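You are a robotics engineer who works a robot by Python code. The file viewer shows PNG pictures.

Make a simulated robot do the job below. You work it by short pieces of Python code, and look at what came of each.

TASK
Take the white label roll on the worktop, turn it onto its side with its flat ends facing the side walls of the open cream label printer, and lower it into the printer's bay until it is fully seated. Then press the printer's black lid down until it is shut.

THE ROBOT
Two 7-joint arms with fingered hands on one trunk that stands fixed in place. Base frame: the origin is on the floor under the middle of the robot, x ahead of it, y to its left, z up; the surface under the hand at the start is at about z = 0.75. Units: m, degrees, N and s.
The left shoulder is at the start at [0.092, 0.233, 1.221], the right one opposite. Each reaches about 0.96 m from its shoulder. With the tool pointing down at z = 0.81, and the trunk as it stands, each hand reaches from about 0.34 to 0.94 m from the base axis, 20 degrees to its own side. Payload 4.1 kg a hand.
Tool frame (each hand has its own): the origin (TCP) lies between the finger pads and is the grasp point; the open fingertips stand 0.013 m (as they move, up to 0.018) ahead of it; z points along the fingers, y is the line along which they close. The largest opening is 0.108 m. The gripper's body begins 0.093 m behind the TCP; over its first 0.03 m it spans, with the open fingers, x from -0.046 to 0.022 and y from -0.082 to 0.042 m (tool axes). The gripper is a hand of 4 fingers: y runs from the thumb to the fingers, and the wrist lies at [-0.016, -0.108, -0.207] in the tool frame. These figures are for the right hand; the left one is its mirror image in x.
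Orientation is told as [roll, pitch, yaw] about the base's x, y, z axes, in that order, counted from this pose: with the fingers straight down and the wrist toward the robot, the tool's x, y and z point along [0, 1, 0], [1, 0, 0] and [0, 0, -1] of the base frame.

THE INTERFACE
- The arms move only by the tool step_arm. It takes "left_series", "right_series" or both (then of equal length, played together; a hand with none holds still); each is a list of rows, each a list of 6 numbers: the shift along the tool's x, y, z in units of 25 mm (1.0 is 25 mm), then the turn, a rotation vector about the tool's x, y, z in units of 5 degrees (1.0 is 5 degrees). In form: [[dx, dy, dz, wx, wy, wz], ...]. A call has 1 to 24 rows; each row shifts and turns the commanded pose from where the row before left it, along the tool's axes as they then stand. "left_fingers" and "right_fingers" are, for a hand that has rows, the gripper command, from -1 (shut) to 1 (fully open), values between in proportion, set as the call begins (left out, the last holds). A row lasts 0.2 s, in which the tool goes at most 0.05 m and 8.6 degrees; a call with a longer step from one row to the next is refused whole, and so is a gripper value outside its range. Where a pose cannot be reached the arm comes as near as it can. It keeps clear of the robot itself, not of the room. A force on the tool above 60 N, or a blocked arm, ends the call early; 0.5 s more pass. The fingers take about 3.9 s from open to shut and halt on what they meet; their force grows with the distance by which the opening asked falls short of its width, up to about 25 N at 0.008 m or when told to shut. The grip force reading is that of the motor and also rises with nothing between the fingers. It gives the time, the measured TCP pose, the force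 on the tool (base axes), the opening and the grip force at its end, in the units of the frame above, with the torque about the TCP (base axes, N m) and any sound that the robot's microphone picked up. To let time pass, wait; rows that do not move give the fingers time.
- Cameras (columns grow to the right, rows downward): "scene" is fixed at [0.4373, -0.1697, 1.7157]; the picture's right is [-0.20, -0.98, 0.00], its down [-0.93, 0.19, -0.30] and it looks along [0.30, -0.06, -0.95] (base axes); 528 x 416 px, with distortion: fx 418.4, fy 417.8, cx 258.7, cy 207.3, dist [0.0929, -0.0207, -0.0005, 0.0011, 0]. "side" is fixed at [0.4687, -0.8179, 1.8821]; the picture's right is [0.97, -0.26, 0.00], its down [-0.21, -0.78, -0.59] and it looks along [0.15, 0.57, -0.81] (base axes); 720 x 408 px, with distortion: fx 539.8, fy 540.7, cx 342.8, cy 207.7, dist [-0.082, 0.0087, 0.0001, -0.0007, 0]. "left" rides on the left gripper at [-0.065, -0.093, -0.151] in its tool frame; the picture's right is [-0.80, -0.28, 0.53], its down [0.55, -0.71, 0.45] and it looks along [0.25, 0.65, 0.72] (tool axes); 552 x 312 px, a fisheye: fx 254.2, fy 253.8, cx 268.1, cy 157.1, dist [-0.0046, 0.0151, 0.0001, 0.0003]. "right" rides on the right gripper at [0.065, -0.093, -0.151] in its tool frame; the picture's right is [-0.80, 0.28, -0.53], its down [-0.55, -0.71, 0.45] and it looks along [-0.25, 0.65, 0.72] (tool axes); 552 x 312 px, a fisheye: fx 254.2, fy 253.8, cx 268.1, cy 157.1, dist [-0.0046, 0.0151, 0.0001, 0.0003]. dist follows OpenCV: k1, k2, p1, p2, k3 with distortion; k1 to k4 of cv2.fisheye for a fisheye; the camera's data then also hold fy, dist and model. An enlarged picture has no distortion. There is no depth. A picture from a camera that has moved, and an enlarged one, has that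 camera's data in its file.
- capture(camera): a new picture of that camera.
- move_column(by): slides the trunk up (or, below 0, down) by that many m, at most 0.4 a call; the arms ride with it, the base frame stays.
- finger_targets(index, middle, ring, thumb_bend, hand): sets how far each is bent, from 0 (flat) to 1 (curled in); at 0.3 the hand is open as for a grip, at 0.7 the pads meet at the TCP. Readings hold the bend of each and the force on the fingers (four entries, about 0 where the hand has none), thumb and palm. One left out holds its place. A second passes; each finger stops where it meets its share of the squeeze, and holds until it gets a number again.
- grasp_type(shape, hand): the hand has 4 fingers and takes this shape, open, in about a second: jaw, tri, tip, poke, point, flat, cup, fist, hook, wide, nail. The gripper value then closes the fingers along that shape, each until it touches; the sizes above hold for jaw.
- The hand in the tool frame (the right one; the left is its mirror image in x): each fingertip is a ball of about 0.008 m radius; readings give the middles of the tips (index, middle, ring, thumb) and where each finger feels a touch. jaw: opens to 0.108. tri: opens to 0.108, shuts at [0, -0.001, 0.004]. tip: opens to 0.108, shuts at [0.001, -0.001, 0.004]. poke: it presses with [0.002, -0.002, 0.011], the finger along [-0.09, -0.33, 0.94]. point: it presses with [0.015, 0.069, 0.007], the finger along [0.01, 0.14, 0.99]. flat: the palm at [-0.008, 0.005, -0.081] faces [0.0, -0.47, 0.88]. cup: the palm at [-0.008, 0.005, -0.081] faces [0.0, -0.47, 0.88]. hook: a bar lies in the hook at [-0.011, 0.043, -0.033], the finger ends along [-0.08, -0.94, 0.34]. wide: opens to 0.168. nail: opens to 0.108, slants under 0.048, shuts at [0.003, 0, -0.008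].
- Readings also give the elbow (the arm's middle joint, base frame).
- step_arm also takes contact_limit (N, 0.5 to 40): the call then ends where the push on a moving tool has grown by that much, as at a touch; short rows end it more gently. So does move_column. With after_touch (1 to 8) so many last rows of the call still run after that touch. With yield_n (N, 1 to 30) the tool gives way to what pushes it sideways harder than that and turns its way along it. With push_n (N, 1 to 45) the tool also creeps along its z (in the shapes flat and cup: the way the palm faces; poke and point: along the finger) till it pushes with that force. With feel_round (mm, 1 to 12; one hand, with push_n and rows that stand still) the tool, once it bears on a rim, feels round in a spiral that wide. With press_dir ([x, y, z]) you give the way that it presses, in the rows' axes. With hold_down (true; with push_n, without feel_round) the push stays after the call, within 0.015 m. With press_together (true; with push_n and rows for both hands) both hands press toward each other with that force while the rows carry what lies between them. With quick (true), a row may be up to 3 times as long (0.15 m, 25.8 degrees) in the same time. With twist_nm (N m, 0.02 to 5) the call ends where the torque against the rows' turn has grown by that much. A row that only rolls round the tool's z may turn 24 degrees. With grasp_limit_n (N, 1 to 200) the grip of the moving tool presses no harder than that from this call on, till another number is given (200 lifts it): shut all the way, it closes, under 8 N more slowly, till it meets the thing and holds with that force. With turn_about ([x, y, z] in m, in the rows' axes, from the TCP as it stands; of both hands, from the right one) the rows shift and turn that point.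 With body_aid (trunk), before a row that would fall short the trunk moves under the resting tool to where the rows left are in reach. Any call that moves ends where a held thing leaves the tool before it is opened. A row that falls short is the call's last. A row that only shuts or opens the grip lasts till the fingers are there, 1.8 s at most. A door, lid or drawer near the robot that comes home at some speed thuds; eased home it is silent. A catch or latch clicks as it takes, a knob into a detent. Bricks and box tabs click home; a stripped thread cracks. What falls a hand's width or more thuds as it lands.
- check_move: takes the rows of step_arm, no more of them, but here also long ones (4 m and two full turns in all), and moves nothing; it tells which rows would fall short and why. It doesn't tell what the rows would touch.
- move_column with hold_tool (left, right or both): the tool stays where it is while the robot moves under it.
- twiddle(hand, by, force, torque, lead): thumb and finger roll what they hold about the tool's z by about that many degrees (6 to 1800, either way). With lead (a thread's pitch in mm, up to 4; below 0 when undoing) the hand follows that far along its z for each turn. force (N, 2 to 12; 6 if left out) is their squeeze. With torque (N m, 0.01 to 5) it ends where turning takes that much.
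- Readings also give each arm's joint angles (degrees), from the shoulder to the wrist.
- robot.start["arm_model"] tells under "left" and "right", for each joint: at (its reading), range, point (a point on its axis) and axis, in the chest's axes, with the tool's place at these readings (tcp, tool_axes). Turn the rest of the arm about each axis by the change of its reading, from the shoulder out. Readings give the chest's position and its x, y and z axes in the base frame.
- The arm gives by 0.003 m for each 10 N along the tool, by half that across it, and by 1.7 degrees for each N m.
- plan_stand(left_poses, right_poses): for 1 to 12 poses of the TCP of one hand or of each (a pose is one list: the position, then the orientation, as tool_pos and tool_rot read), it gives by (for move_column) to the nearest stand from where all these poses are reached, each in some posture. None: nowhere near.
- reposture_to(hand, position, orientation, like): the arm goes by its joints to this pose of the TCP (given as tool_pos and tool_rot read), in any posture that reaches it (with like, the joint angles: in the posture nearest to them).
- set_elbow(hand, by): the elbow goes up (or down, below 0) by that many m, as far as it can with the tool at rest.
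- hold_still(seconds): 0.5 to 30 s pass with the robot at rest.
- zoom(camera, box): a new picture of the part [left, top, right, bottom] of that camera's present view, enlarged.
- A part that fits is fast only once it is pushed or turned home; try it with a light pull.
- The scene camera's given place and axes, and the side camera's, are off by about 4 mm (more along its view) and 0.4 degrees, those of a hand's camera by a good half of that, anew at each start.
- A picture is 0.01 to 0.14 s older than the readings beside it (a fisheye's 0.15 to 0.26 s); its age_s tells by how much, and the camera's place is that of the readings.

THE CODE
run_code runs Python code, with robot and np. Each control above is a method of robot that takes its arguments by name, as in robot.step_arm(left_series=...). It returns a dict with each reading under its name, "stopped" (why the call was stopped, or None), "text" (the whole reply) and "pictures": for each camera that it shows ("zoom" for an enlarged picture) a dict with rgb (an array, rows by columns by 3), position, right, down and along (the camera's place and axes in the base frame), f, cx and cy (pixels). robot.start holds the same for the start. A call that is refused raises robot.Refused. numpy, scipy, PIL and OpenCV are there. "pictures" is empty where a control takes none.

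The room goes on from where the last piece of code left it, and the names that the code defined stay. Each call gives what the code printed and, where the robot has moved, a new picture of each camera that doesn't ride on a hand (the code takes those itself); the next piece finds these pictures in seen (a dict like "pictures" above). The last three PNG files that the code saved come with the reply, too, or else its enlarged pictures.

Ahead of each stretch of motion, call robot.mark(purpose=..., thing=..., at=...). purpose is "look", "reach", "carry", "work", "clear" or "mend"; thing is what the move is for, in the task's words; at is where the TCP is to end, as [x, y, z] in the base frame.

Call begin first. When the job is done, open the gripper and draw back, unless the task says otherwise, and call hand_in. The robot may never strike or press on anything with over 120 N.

Request:
begin()

```text
The code runs in /workdir/runs/start0.
time: 0.0
left_tool_pos: [0.5594, 0.052, 1.0777]
left_tool_rot: [0.1, 0.1, 0.0]
left_ft_force: [-0.6, 0.0, -0.5]
left_torque: [-0.02, 0.03, -0.02]
left_width: 0.1074
left_gripper_force: 0.0
left_shape: jaw
left_bend: [0.3, 0.3, 0.3, 0.3]
left_finger forces: [0.0, 0.0, 0.0, 0.1, 0.0, 0.1]
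left_fingertips: [[-0.0091, 0.0614, 0.0042], [0.0097, 0.0612, 0.0041], [0.0282, 0.0613, -0.0001], [0.0068, -0.0611, 0.0021]]
left_joint angles: [85.1, 49.6, -70.6, 133.8, 58.8, -95.3, 100.3]
left_elbow: [0.4335, 0.4094, 1.2564]
right_tool_pos: [0.5377, -0.4331, 1.1091]
right_tool_rot: [0.2, 0.1, 0.1]
right_ft_force: [0.5, 0.8, 0.1]
right_torque: [0.0, -0.01, 0.01]
right_width: 0.1082
right_gripper_force: 0.0
right_shape: jaw
right_bend: [0.3, 0.3, 0.3, 0.3]
right_finger forces: [0.0, 0.1, 0.1, 0.0, 0.0, 0.1]
right_fingertips: [[0.0086, 0.0606, 0.0037], [-0.0109, 0.0629, 0.0044], [-0.0277, 0.0614, 0.0006], [-0.0071, -0.061, 0.0017]]
right_joint angles: [18.8, 89.7, -1.7, 130.1, 74.1, -76.2, 47.3]
right_elbow: [0.1462, -0.6141, 1.2162]
trunk travel left (down, up): [-0.708, 0.232]
chest position: [0.0037, -0.0018, 1.2019]
chest axes: [[1.0, -0.0002, -0.0035], [0.0002, 1.0, 0.0014], [0.0035, -0.0014, 1.0]]
at 0 s; pictures: scene, side
```

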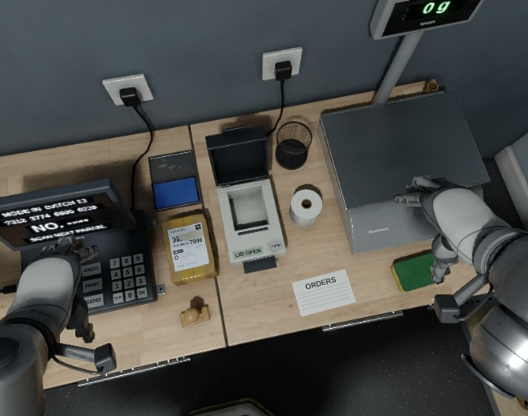

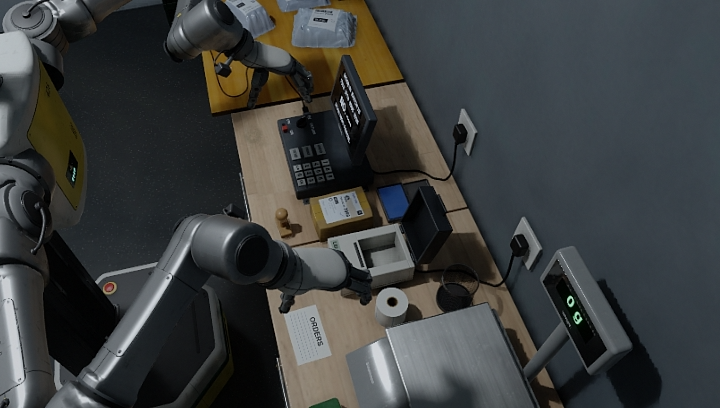

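```python
import cv2, json
from PIL import Image
print(robot.start.keys())
for k,v in robot.start['pictures'].items():
    print(k,{a:(b if a!='rgb' else b.shape) for a,b in v.items()})
z1=robot.zoom(camera='scene',box=[190,115,350,285])
z2=robot.zoom(camera='side',box=[310,175,490,335])
for n,z in (('z1',z1),('z2',z2)):
    p=z['pictures']['zoom']; print(z['text']); print({a:(b if a!='rgb' else b.shape) for a,b in p.items()})
    Image.fromarray(p['rgb']).save(n+'.png')
print(robot.start['arm_model'])
```

```text
dict_keys(['stopped', 'text', 'time', 'left_tool_pos', 'left_tool_rot', 'left_ft_force', 'left_torque', 'left_width', 'left_gripper_force', 'left_shape', 'left_bend', 'left_finger forces', 'left_fingertips', 'left_joint angles', 'left_elbow', 'right_tool_pos', 'right_tool_rot', 'right_ft_force', 'right_torque', 'right_width', 'right_gripper_force', 'right_shape', 'right_bend', 'right_finger forces', 'right_fingertips', 'right_joint angles', 'right_elbow', 'trunk travel left (down, up)', 'chest position', 'chest axes', 'pictures', 'arm_model'])
scene {'position': array([ 0.4373, -0.1697,  1.7157]), 'right': array([-0.196 , -0.9806,  0.    ]), 'down': array([-0.9342,  0.1867, -0.304 ]), 'along': array([ 0.2981, -0.0596, -0.9527]), 'f': 418.4, 'cx': 258.7, 'cy': 207.3, 'fy': 417.8, 'dist': array([ 0.0929, -0.0207, -0.0005,  0.0011,  0.    ]), 'model': 'radial', 'age_s': 0.091, 'rgb': (416, 528, 3)}
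right {'position': array([ 0.4446, -0.3698,  1.261 ]), 'right': array([ 0.2838, -0.7982,  0.5313]), 'down': array([-0.7062, -0.5489, -0.4473]), 'along': array([ 0.6487, -0.2483, -0.7195]), 'f': 254.2, 'cx': 268.1, 'cy': 157.1, 'fy': 253.8, 'dist': array([-0.0046,  0.0151,  0.0001,  0.0003]), 'model': 'fisheye', 'age_s': 0.228, 'rgb': (312, 552, 3)}
left {'position': array([ 0.467 , -0.0126,  1.23  ]), 'right': array([-0.283 , -0.7963, -0.5345]), 'down': array([-0.7059,  0.5503, -0.446 ]), 'along': array([ 0.6493,  0.2511, -0.7179]), 'f': 254.2, 'cx': 268.1, 'cy': 157.1, 'fy': 253.8, 'dist': array([-0.0046,  0.0151,  0.0001,  0.0003]), 'model': 'fisheye', 'age_s': 0.199, 'rgb': (312, 552, 3)}
side {'position': array([ 0.4687, -0.8179,  1.8821]), 'right': array([ 0.9667, -0.2561,  0.    ]), 'down': array([-0.2068, -0.7807, -0.5897]), 'along': array([ 0.151 ,  0.57  , -0.8076]), 'f': 539.8, 'cx': 342.8, 'cy': 207.7, 'fy': 540.7, 'dist': array([-0.082 ,  0.0087,  0.0001, -0.0007,  0.    ]), 'model': 'radial', 'age_s': 0.059, 'rgb': (408, 720, 3)}
2.47 times; it has an f, cx and cy of its own
{'position': array([ 0.4373, -0.1697,  1.7157]), 'right': array([-0.196 , -0.9806,  0.    ]), 'down': array([-0.9342,  0.1867, -0.304 ]), 'along': array([ 0.2981, -0.0596, -0.9527]), 'f': 1032.8, 'cx': 236.4, 'cy': 226.9, 'age_s': 0.091, 'rgb': (419, 528, 3)}
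2.55 times; it has an f, cx and cy of its own
{'position': array([ 0.4687, -0.8179,  1.8821]), 'right': array([ 0.9667, -0.2561,  0.    ]), 'down': array([-0.2068, -0.7807, -0.5897]), 'along': array([ 0.151 ,  0.57  , -0.8076]), 'f': 1376.4, 'cx': 212.1, 'cy': 83.7, 'age_s': 0.059, 'rgb': (411, 720, 3)}
{'left': {'at': [85.09, 49.63, -70.61, 133.77, 58.81, -95.29, 100.27], 'range': [[-66.0, 170.0], [-23.0, 147.0], [-147.0, 147.0], [2.0, 144.0], [-164.0, 164.0], [-115.0, 115.0], [-172.0, 172.0]], 'point': [[0.0658, 0.1673, 0.0003], [0.0874, 0.235, 0.0193], [0.184, 0.2964, 0.0298], [0.426, 0.4128, 0.0557], [0.436, 0.303, 0.0553], [0.4428, 0.0715, 0.0868], [0.4761, 0.0714, 0.0431]], 'axis': [[0.001, -0.9557, -0.2942], [0.0823, -0.2931, 0.9525], [-0.8405, -0.5339, -0.0917], [0.1002, 0.0132, -0.9949], [0.1969, 0.9799, 0.0328], [-0.7824, 0.1772, -0.5971], [-0.6065, 0.0012, 0.7951]], 'slides': [False, False, False, False, False, False, False], 'tcp': [0.5522, 0.055, -0.1195], 'tool_axes': [[-0.0001, 1.0, -0.0016], [1.0, 0.0001, 0.0059], [0.0059, -0.0016, -1.0]]}, 'right': {'at': [18.77, 89.73, -1.7, 130.1, 74.09, -76.19, 47.31], 'range': [[-66.0, 170.0], [-23.0, 147.0], [-147.0, 147.0], [2.0, 144.0], [-164.0, 164.0], [-115.0, 115.0], [-172.0, 172.0]], 'point': [[0.0658, -0.164, 0.0008], [0.0728, -0.2373, 0.002], [0.0839, -0.3516, 0.0034], [0.1399, -0.6153, 0.0155], [0.2322, -0.5619, 0.0436], [0.4202, -0.4456, 0.1194], [0.4536, -0.4457, 0.0757]], 'axis': [[-0.001, -0.9549, 0.2968], [-0.9457, -0.0955, -0.3106], [0.0965, -0.9953, 0.0122], [-0.2821, -0.0156, 0.9593], [0.668, 0.7145, 0.2081], [0.5849, -0.677, 0.4468], [0.6062, -0.0011, -0.7953]], 'slides': [False, False, False, False, False, False, False], 'tcp': [0.5296, -0.4297, -0.087], 'tool_axes': [[-0.0005, 1.0, -0.0018], [1.0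, 0.0005, 0.0055], [0.0055, -0.0018, -1.0]]}}
at 0 s; pictures: z1.png, z2.png
```

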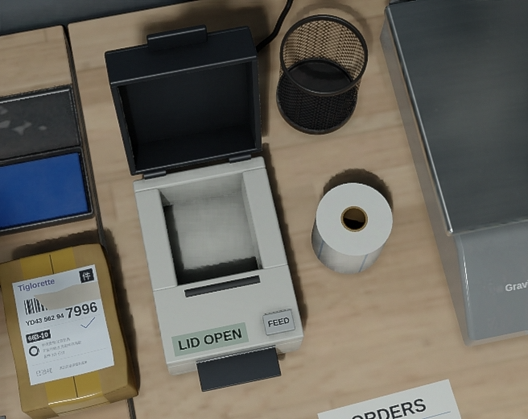

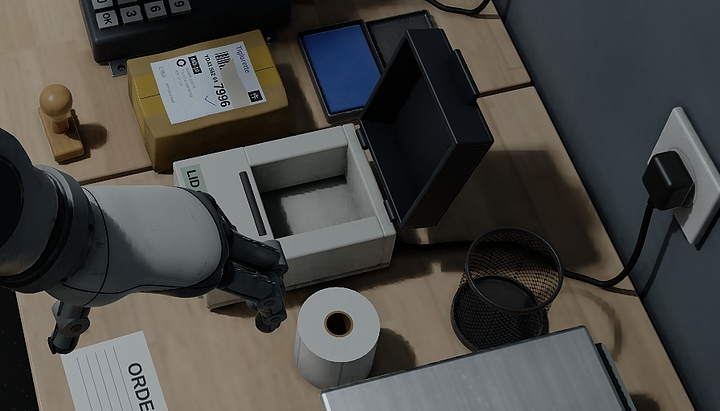

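```python
Z={}
def zoom(name,cam,box,save=True,scale=2):
    z=robot.zoom(camera=cam,box=box); p=z['pictures']['zoom']; Z[name]=p
    print(name,z['text'],p['rgb'].shape,p['f'],p['cx'],p['cy'])
    if save:
        im=Image.fromarray(p['rgb']); im=im.resize((im.width*scale,im.height*scale),Image.LANCZOS); im.save(name+'.png')
    return p
zoom('a1','scene',[205,170,305,275]);
zoom('a2','side',[320,210,430,290]);
zoom('a3','scene',[200,120,285,195]);
```

```text
a1 3.98 times; it has an f, cx and cy of its own (419, 528, 3) 1667.0 278.7 148.7
a2 5.13 times; it has an f, cx and cy of its own (411, 720, 3) 2769.7 193.6 -12.1
a3 5.60 times; it has an f, cx and cy of its own (419, 528, 3) 2341.2 354.4 487.3
at 0 s; pictures: a1.png, a2.png, a3.png
```

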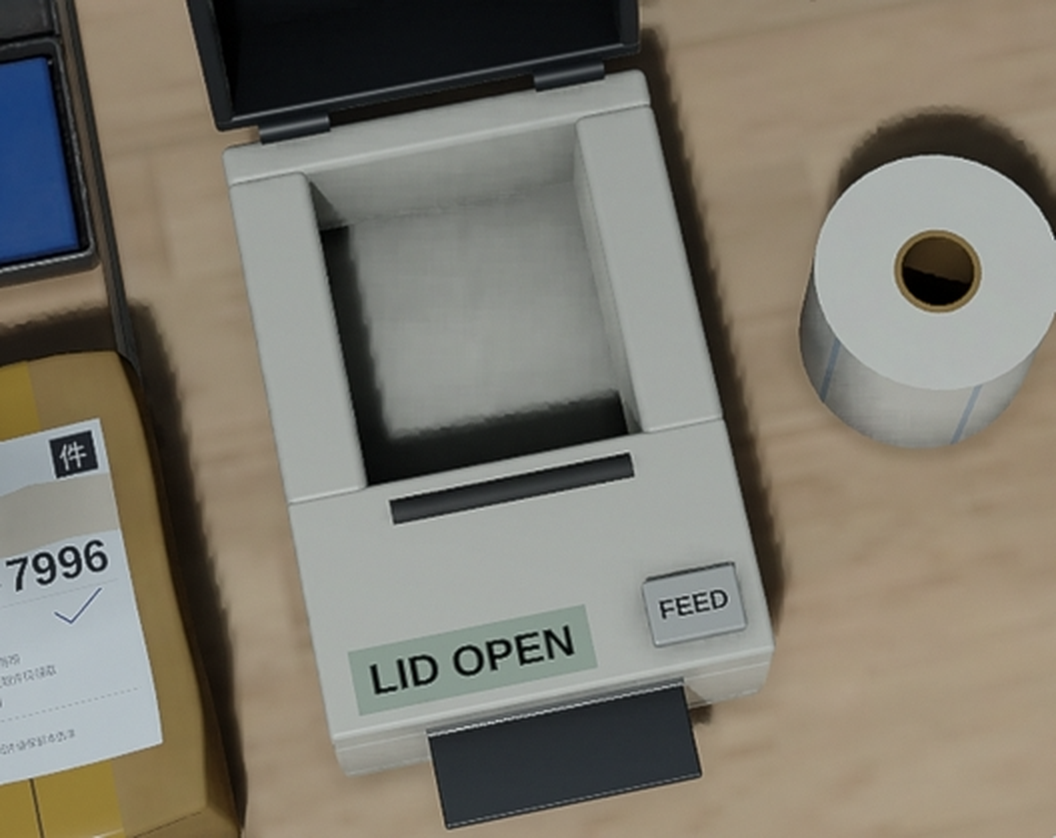

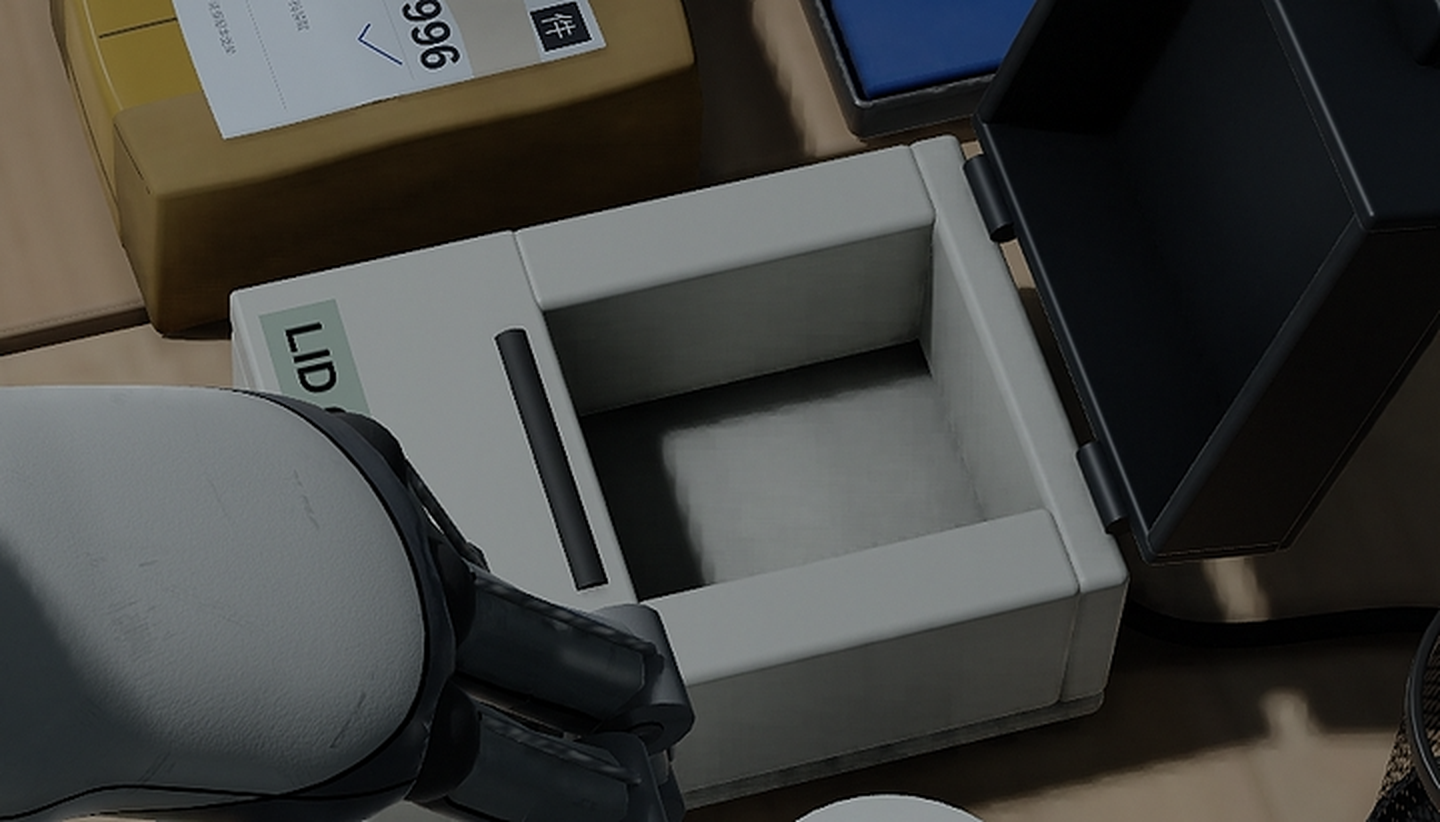

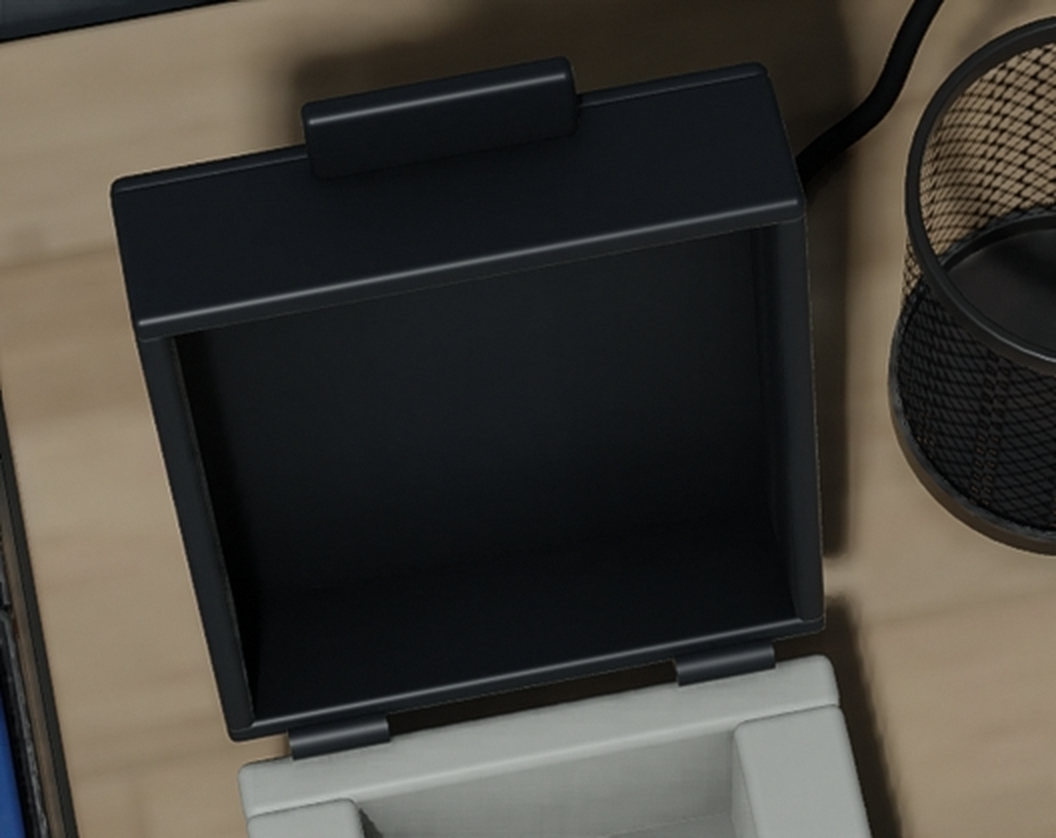

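```python
zoom('b1','scene',[270,175,345,240]);
zoom('b2','side',[350,270,440,335]);
p=zoom('b3','side',[380,180,480,275],save=False);
im=(255*(p['rgb']/255.)**0.5).astype(np.uint8); Image.fromarray(im).resize((im.shape[1]*2,im.shape[0]*2),Image.LANCZOS).save('b3.png')
def ray(p,u,v,s=2):
    u=(u+0.5)/s-0.5; v=(v+0.5)/s-0.5
    d=p['along']+p['right']*(u-p['cx'])/p['f']+p['down']*(v-p['cy'])/p.get('fy',p['f'])
    return np.array(p['position']),d/np.linalg.norm(d)
def tri(*rs):
    A=np.zeros((3,3));b=np.zeros(3)
    for o,d in rs:
        M=np.eye(3)-np.outer(d,d);A+=M;b+=M@o
    x=np.linalg.solve(A,b)
    return x,[round(float(np.linalg.norm(np.cross(x-o,d))),4) for o,d in rs]
def onz(r,z):
    o,d=r; return o+d*(z-o[2])/d[2]
np.set_printoptions(precision=4,suppress=True)
pts={'bay_back_left':((305,175),(933,220)),'bay_back_right':((579,120),(1045,510)),'bay_front_left':((366,487),(543,309)),'bay_front_right':((638,433),(638,601)),
'seam_left_out':((289,503),(514,232)),'back_left_out':((224,150),(952,135)),'back_right_out':((645,71),(1128,575)),'front_left_out':((333,742),(231,293)),'floor_back_left':((330,227),(920,342))}
for k,(a,b) in pts.items():
    print(k,*tri(ray(Z['a1'],*a),ray(Z['a2'],*b)))
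```

```text
b1 6.43 times; it has an f, cx and cy of its own (419, 528, 3) 2691.8 -48.6 207.9
b2 6.25 times; it has an f, cx and cy of its own (411, 720, 3) 3374.3 31.2 -389.1
b3 4.31 times; it has an f, cx and cy of its own (411, 720, 3) 2326.7 -18.3 119.9
bay_back_left [ 0.7724 -0.162   0.8104] [0.001, 0.001]
bay_back_right [ 0.7726 -0.2428  0.8114] [0.0005, 0.0005]
bay_front_left [ 0.6779 -0.1626  0.8108] [0.0013, 0.0013]
bay_front_right [ 0.6782 -0.2406  0.809 ] [0.0008, 0.0008]
seam_left_out [ 0.6773 -0.1407  0.8112] [0.0012, 0.0012]
back_left_out [ 0.7844 -0.1403  0.8105] [0.0009, 0.0009]
back_right_out [ 0.7839 -0.2644  0.813 ] [0.0012, 0.0012]
front_left_out [ 0.6091 -0.1409  0.8122] [0.0018, 0.0018]
floor_back_left [ 0.7716 -0.1661  0.7642] [0.0011, 0.0011]
at 0 s; pictures: b1.png, b2.png, b3.png
```

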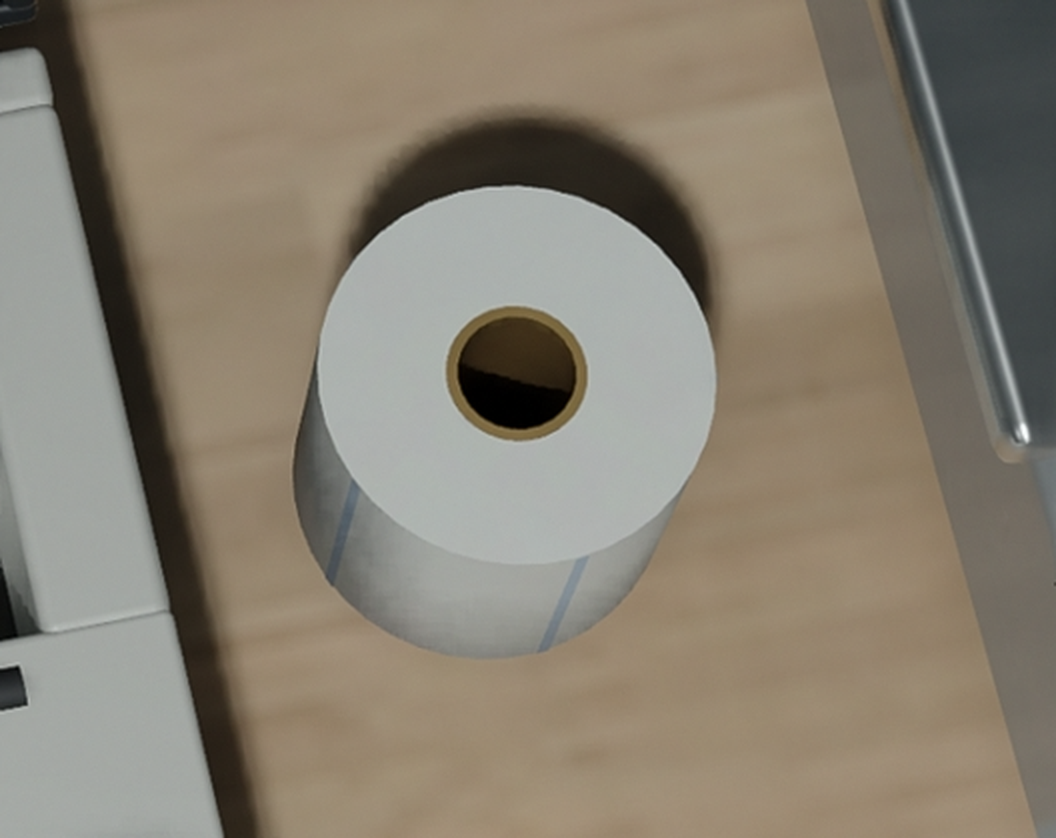

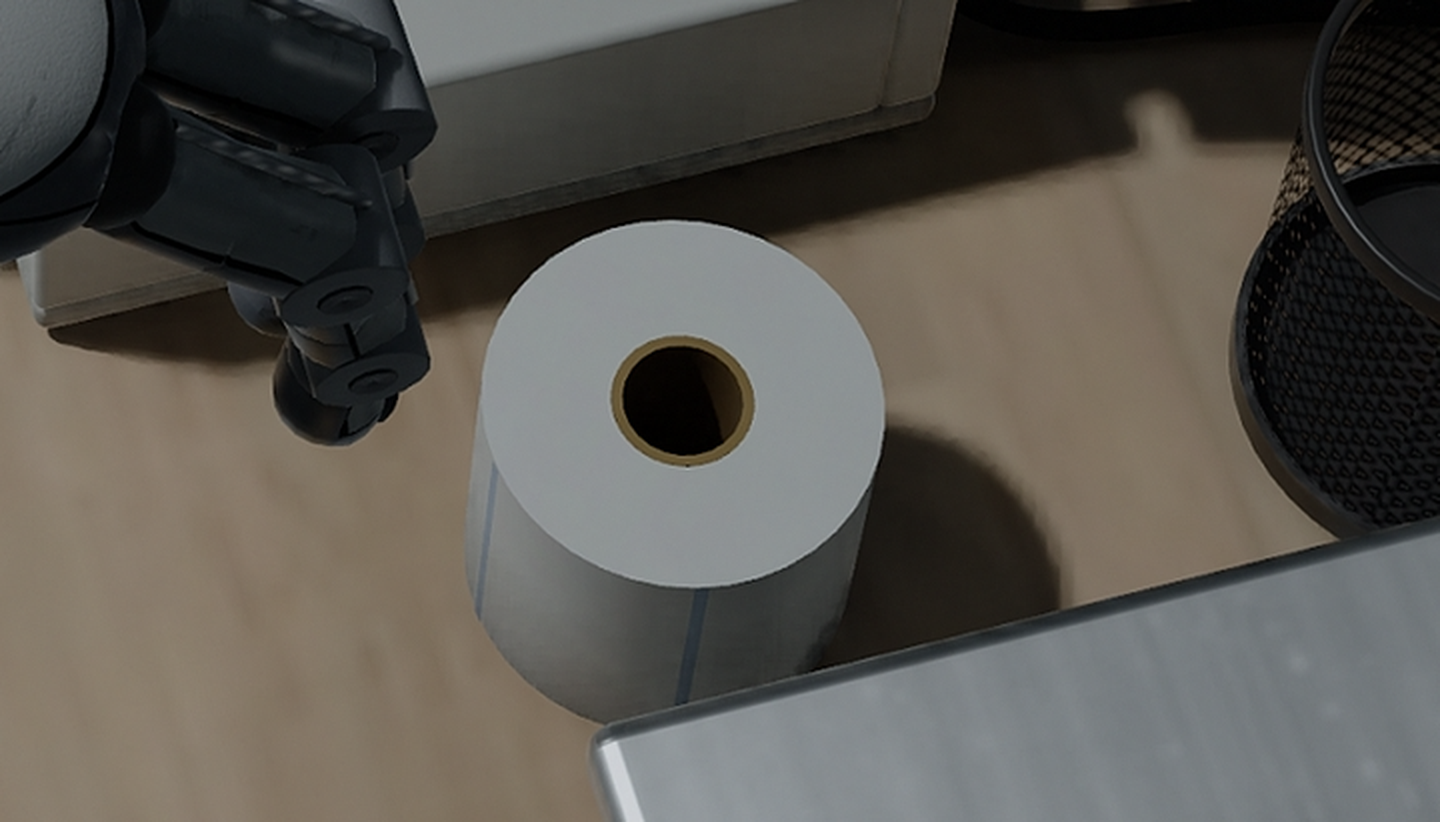

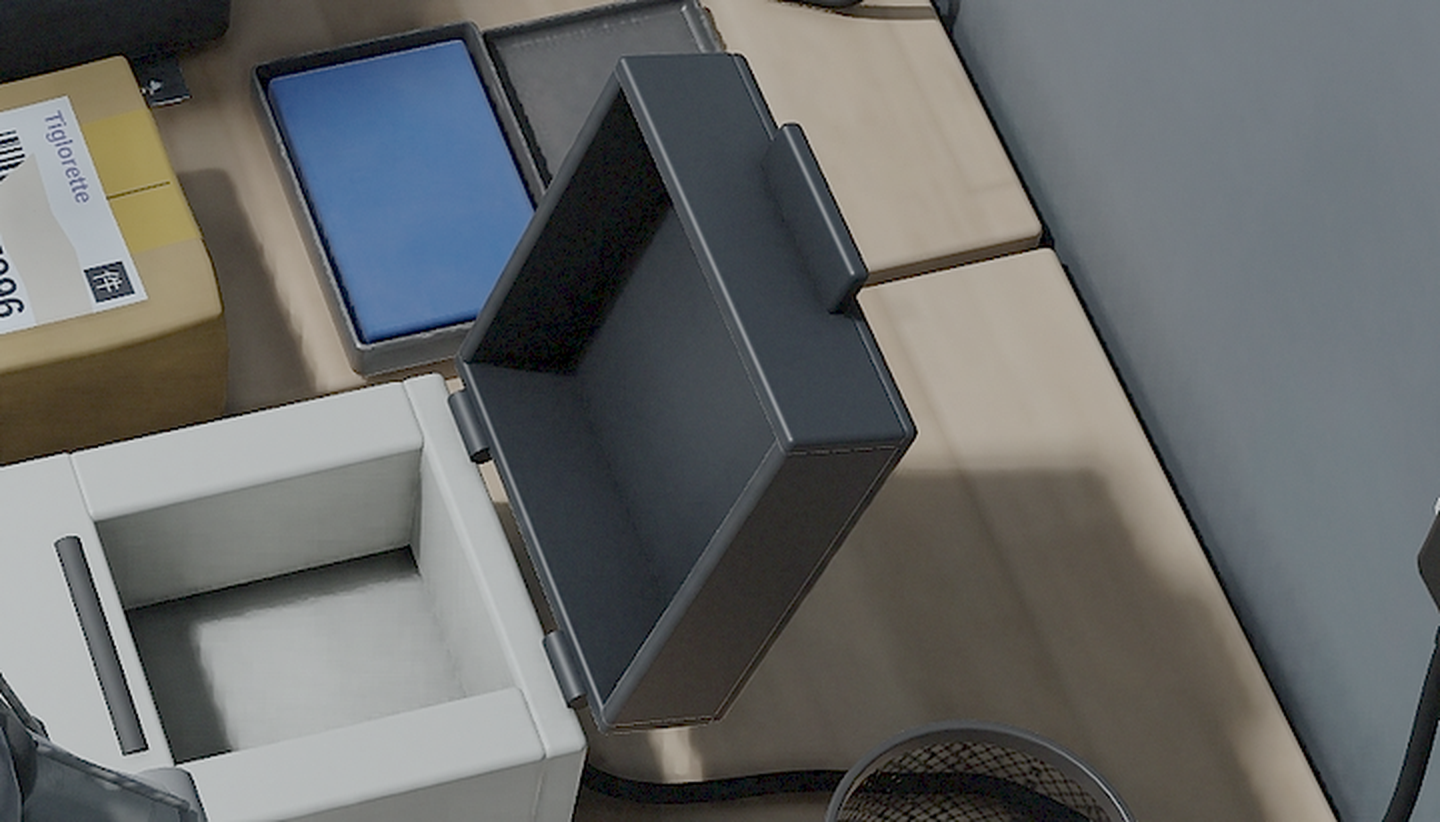

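```python
def proj(p,X,s=2):
    d=np.array(X)-p['position']; z=d@p['along']
    u=p['cx']+p['f']*(d@p['right'])/z; v=p['cy']+p.get('fy',p['f'])*(d@p['down'])/z
    return np.array([(u+0.5)*s-0.5,(v+0.5)*s-0.5]).T
rt,e=tri(ray(Z['b1'],517,373),ray(Z['b2'],683,401)); print('roll top',rt,e)
for a in [(318,365),(716,378),(512,185),(525,564)]: print(np.linalg.norm(onz(ray(Z['b1'],*a),rt[2])-onz(ray(Z['b1'],517,373),rt[2])))
for a in [(482,400),(885,405),(675,220),(690,587)]: print(np.linalg.norm(onz(ray(Z['b2'],*a),rt[2])-onz(ray(Z['b2'],683,401),rt[2])))
print('stripe top',tri(ray(Z['b1'],582,559),ray(Z['b2'],494,466)))
print('stripe bot',tri(ray(Z['b1'],544,651),ray(Z['b2'],479,618)))
print('scale corner',tri(ray(Z['b1'],1017,440),ray(Z['b2'],607,740)))
print('printer foot front right',tri(ray(Z['a1'],760,692),ray(Z['b2'],43,326)))
L={'lid_rim_left':((137,325),(620,60)),'lid_rim_right':((802,205),(787,449)),'lid_top_left':((113,183),(743,56)),'lid_top_right':((765,66),(916,432)),
'tab_left':((305,108),(790,125)),'tab_right':((570,62),(864,277)),'hinge_l_l':((291,745),(456,394)),'hinge_r_r':((774,657),(577,703)),'lid_low_left':((232,738),(459,357)),'lid_low_right':((824,626),(604,729))}
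for k,(a,b) in L.items(): print(k,*tri(ray(Z['a3'],*a),ray(Z['b3'],*b)))
zoom('c1','scene',[260,80,500,330]);
p=zoom('c2','side',[270,230,560,408],save=False);
im=(255*(p['rgb']/255.)**0.6).astype(np.uint8); Image.fromarray(im).resize((im.shape[1]*2,im.shape[0]*2),Image.LANCZOS).save('c2.png')
Image.fromarray(np.vstack([robot.start['pictures']['right']['rgb'],robot.start['pictures']['left']['rgb']])).resize((1104,1248)).save('h.png')
```

```text
roll top [ 0.7082 -0.3347  0.8088] [0.0006, 0.0006]
0.03527298009756087
0.03524586183041521
0.03546986286046986
0.03523231884147153
0.03509987998272319
0.035234305139598916
0.03533107010220256
0.03505438805049078
stripe top (array([ 0.6727, -0.338 ,  0.8086]), [0.0006, 0.0006])
stripe bot (array([ 0.6729, -0.3383,  0.7467]), [0.0008, 0.0008])
scale corner (array([ 0.6684, -0.4073,  0.849 ]), [0.0008, 0.0008])
printer foot front right (array([ 0.6102, -0.2642,  0.7517]), [0.0015, 0.0015])
lid_rim_left [ 0.823  -0.1403  0.9393] [0.0004, 0.0004]
lid_rim_right [ 0.8225 -0.2641  0.939 ] [0.0002, 0.0002]
lid_top_left [ 0.858  -0.1402  0.9291] [0.0008, 0.0008]
lid_top_right [ 0.8565 -0.2639  0.9322] [0.0007, 0.0007]
tab_left [ 0.8545 -0.1779  0.949 ] [0.0002, 0.0002]
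tab_right [ 0.8549 -0.227   0.9487] [0.0003, 0.0003]
hinge_l_l [ 0.7853 -0.1515  0.8157] [0.001, 0.001]
hinge_r_r [ 0.7856 -0.2526  0.8139] [0.001, 0.001]
lid_low_left [ 0.7898 -0.1398  0.8154] [0.0014, 0.0014]
lid_low_right [ 0.7888 -0.2638  0.8175] [0.0009, 0.0009]
c1 1.69 times; it has an f, cx and cy of its own (419, 528, 3) 705.2 86.7 212.9
c2 2.25 times; it has an f, cx and cy of its own (411, 720, 3) 1214.2 191.9 -50.2
at 0 s; pictures: c1.png, c2.png, h.png
```

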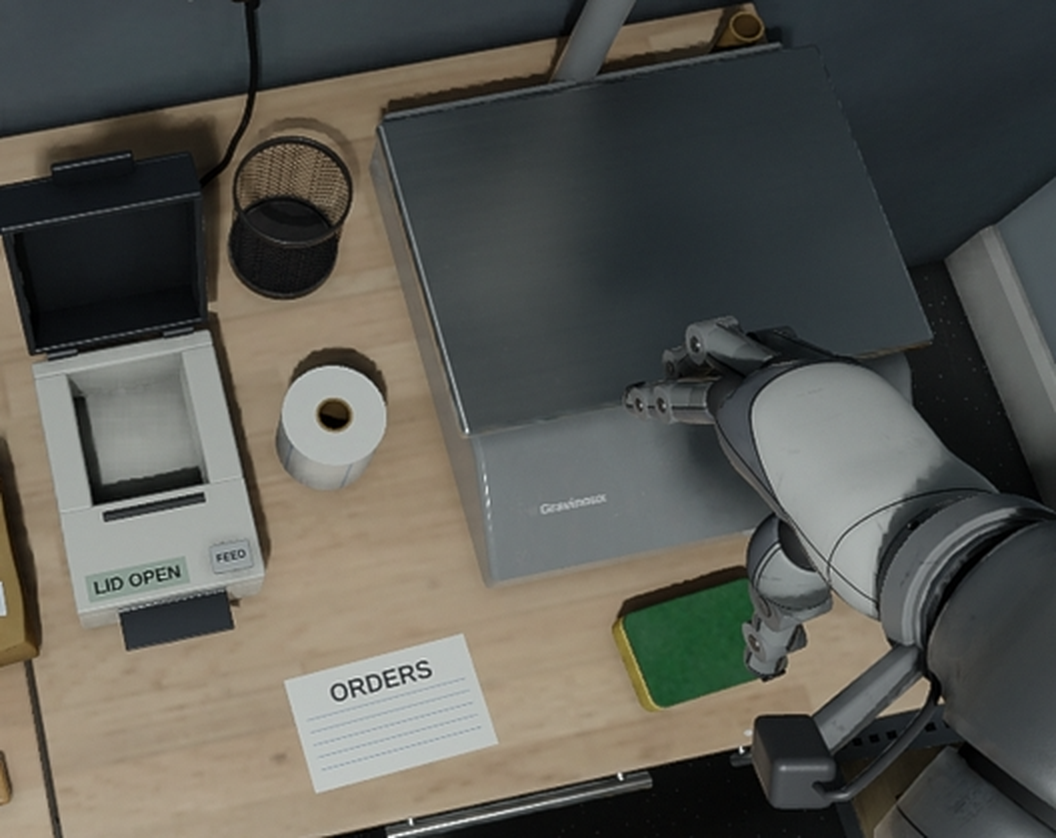

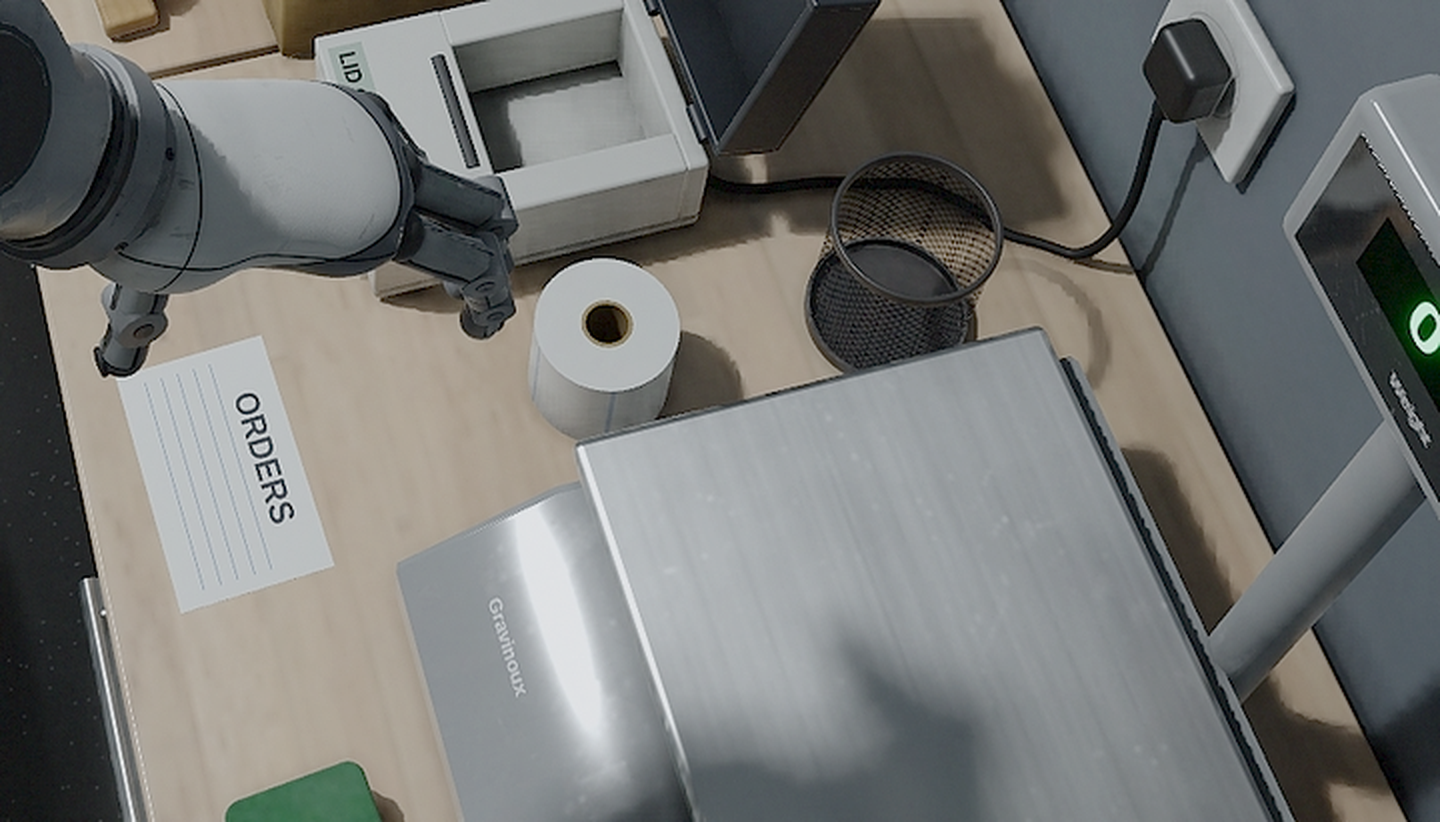

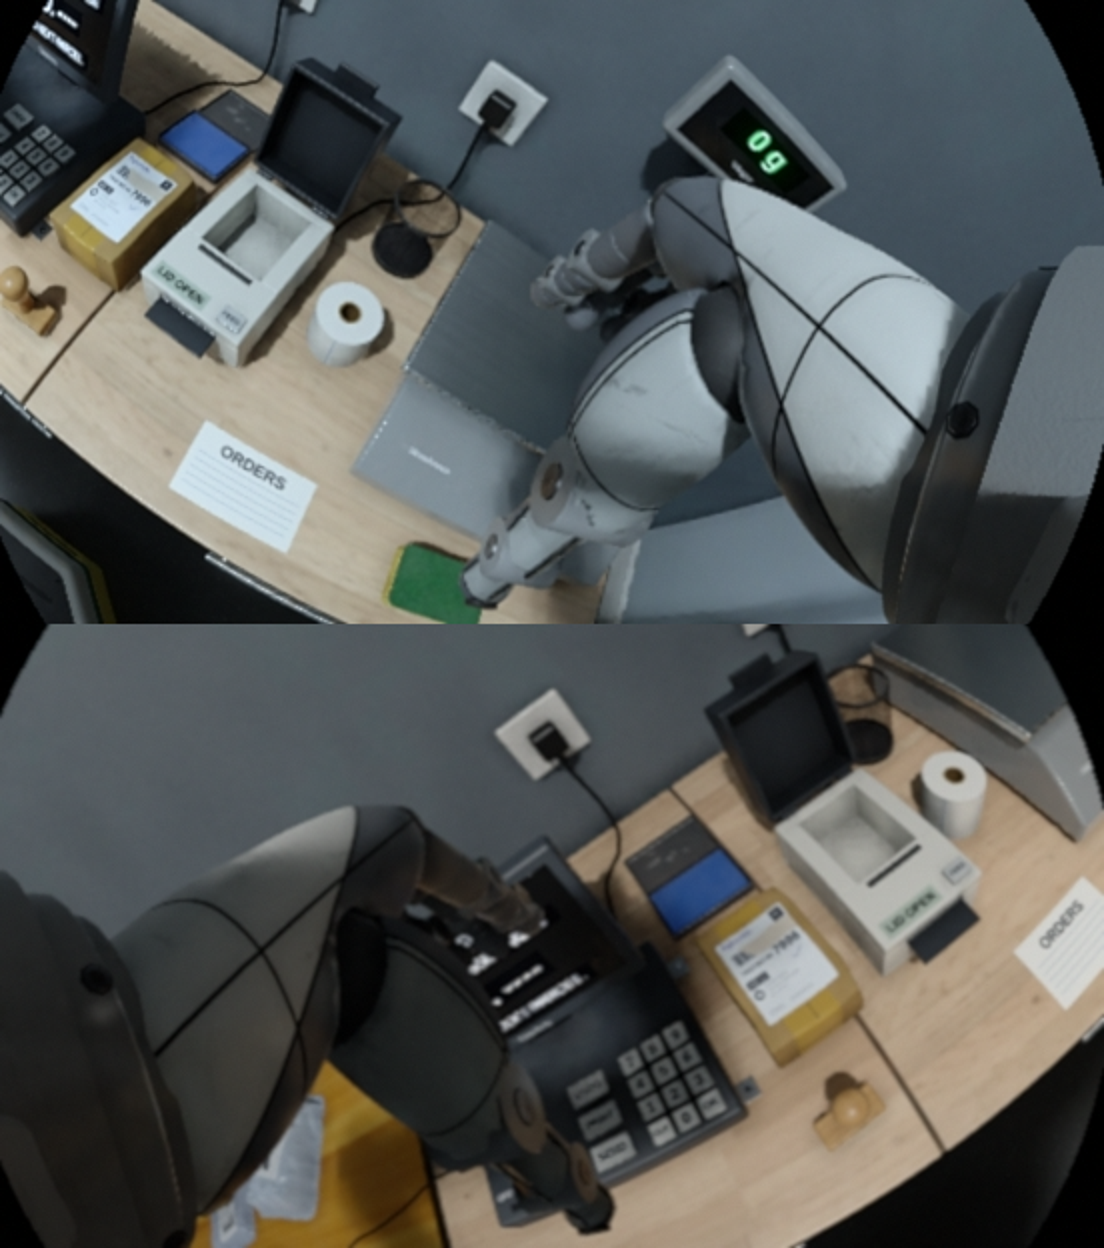

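```python
def zoomg(name,cam,box,g=0.6,scale=2):
    p=zoom(name,cam,box,save=False)
    im=(255*(p['rgb']/255.)**g).astype(np.uint8); Image.fromarray(im).resize((im.shape[1]*scale,im.shape[0]*scale),Image.LANCZOS).save(name+'.png'); return p
zoomg('d1','side',[205,30,330,120],0.55);
zoomg('d2','scene',[385,165,528,335],0.7);
zoomg('d3','side',[260,235,390,325],0.55);
print('cup top',tri(ray(Z['c1'],293,191),ray(Z['c2'],917,229)))
print('scale back corner',tri(ray(Z['c1'],381,123),ray(Z['c2'],1041,329)))
print('scale front corner',tri(ray(Z['c1'],494,583),ray(Z['c2'],399,570)))
print('paper',tri(ray(Z['c1'],463,633),ray(Z['c2'],334,566)),tri(ray(Z['c1'],285,681),ray(Z['c2'],261,336)),tri(ray(Z['c1'],316,793),ray(Z['c2'],182,613)),tri(ray(Z['c1'],498,743),ray(Z['c2'],182,613)))
print('wall',onz(ray(Z['c1'],200,104),0.748),onz(ray(Z['c2'],1100,190),0.748))
print('front edge',onz(ray(Z['c1'],500,801),0.748),onz(ray(Z['c2'],70,420),0.748))
print('parcel',tri(ray(Z['a1'],10,780),ray(Z['a2'],222,138)),tri(ray(Z['a1'],161,743),ray(Z['a2'],222,138)))
```

```text
d1 4.46 times; it has an f, cx and cy of its own (411, 720, 3) 2408.3 700.2 802.8
d2 2.49 times; it has an f, cx and cy of its own (419, 528, 3) 1043.7 -125.2 104.5
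d3 4.55 times; it has an f, cx and cy of its own (411, 720, 3) 2456.1 441.4 -124.3
cup top (array([ 0.8624, -0.3384,  0.8392]), [0.0, 0.0])
scale back corner (array([ 0.8947, -0.4073,  0.851 ]), [0.0008, 0.0008])
scale front corner (array([ 0.5806, -0.4174,  0.7809]), [0.0013, 0.0013])
paper (array([ 0.555 , -0.3957,  0.7491]), [0.0005, 0.0005]) (array([ 0.5479, -0.2686,  0.7488]), [0.0012, 0.0012]) (array([ 0.4812, -0.301 ,  0.482 ]), [0.0015, 0.0015]) (array([ 0.4791, -0.3997,  0.7494]), [0.0008, 0.0008])
wall [ 0.9938 -0.3016  0.748 ] [ 0.9999 -0.2995  0.748 ]
front edge [ 0.4416 -0.3914  0.748 ] [ 0.4464 -0.2884  0.748 ]
parcel (array([ 0.6307, -0.0425,  0.7293]), [0.0002, 0.0002]) (array([ 0.6188, -0.0944,  0.8062]), [0.0013, 0.0013])
at 0 s; pictures: d1.png, d2.png, d3.png
```

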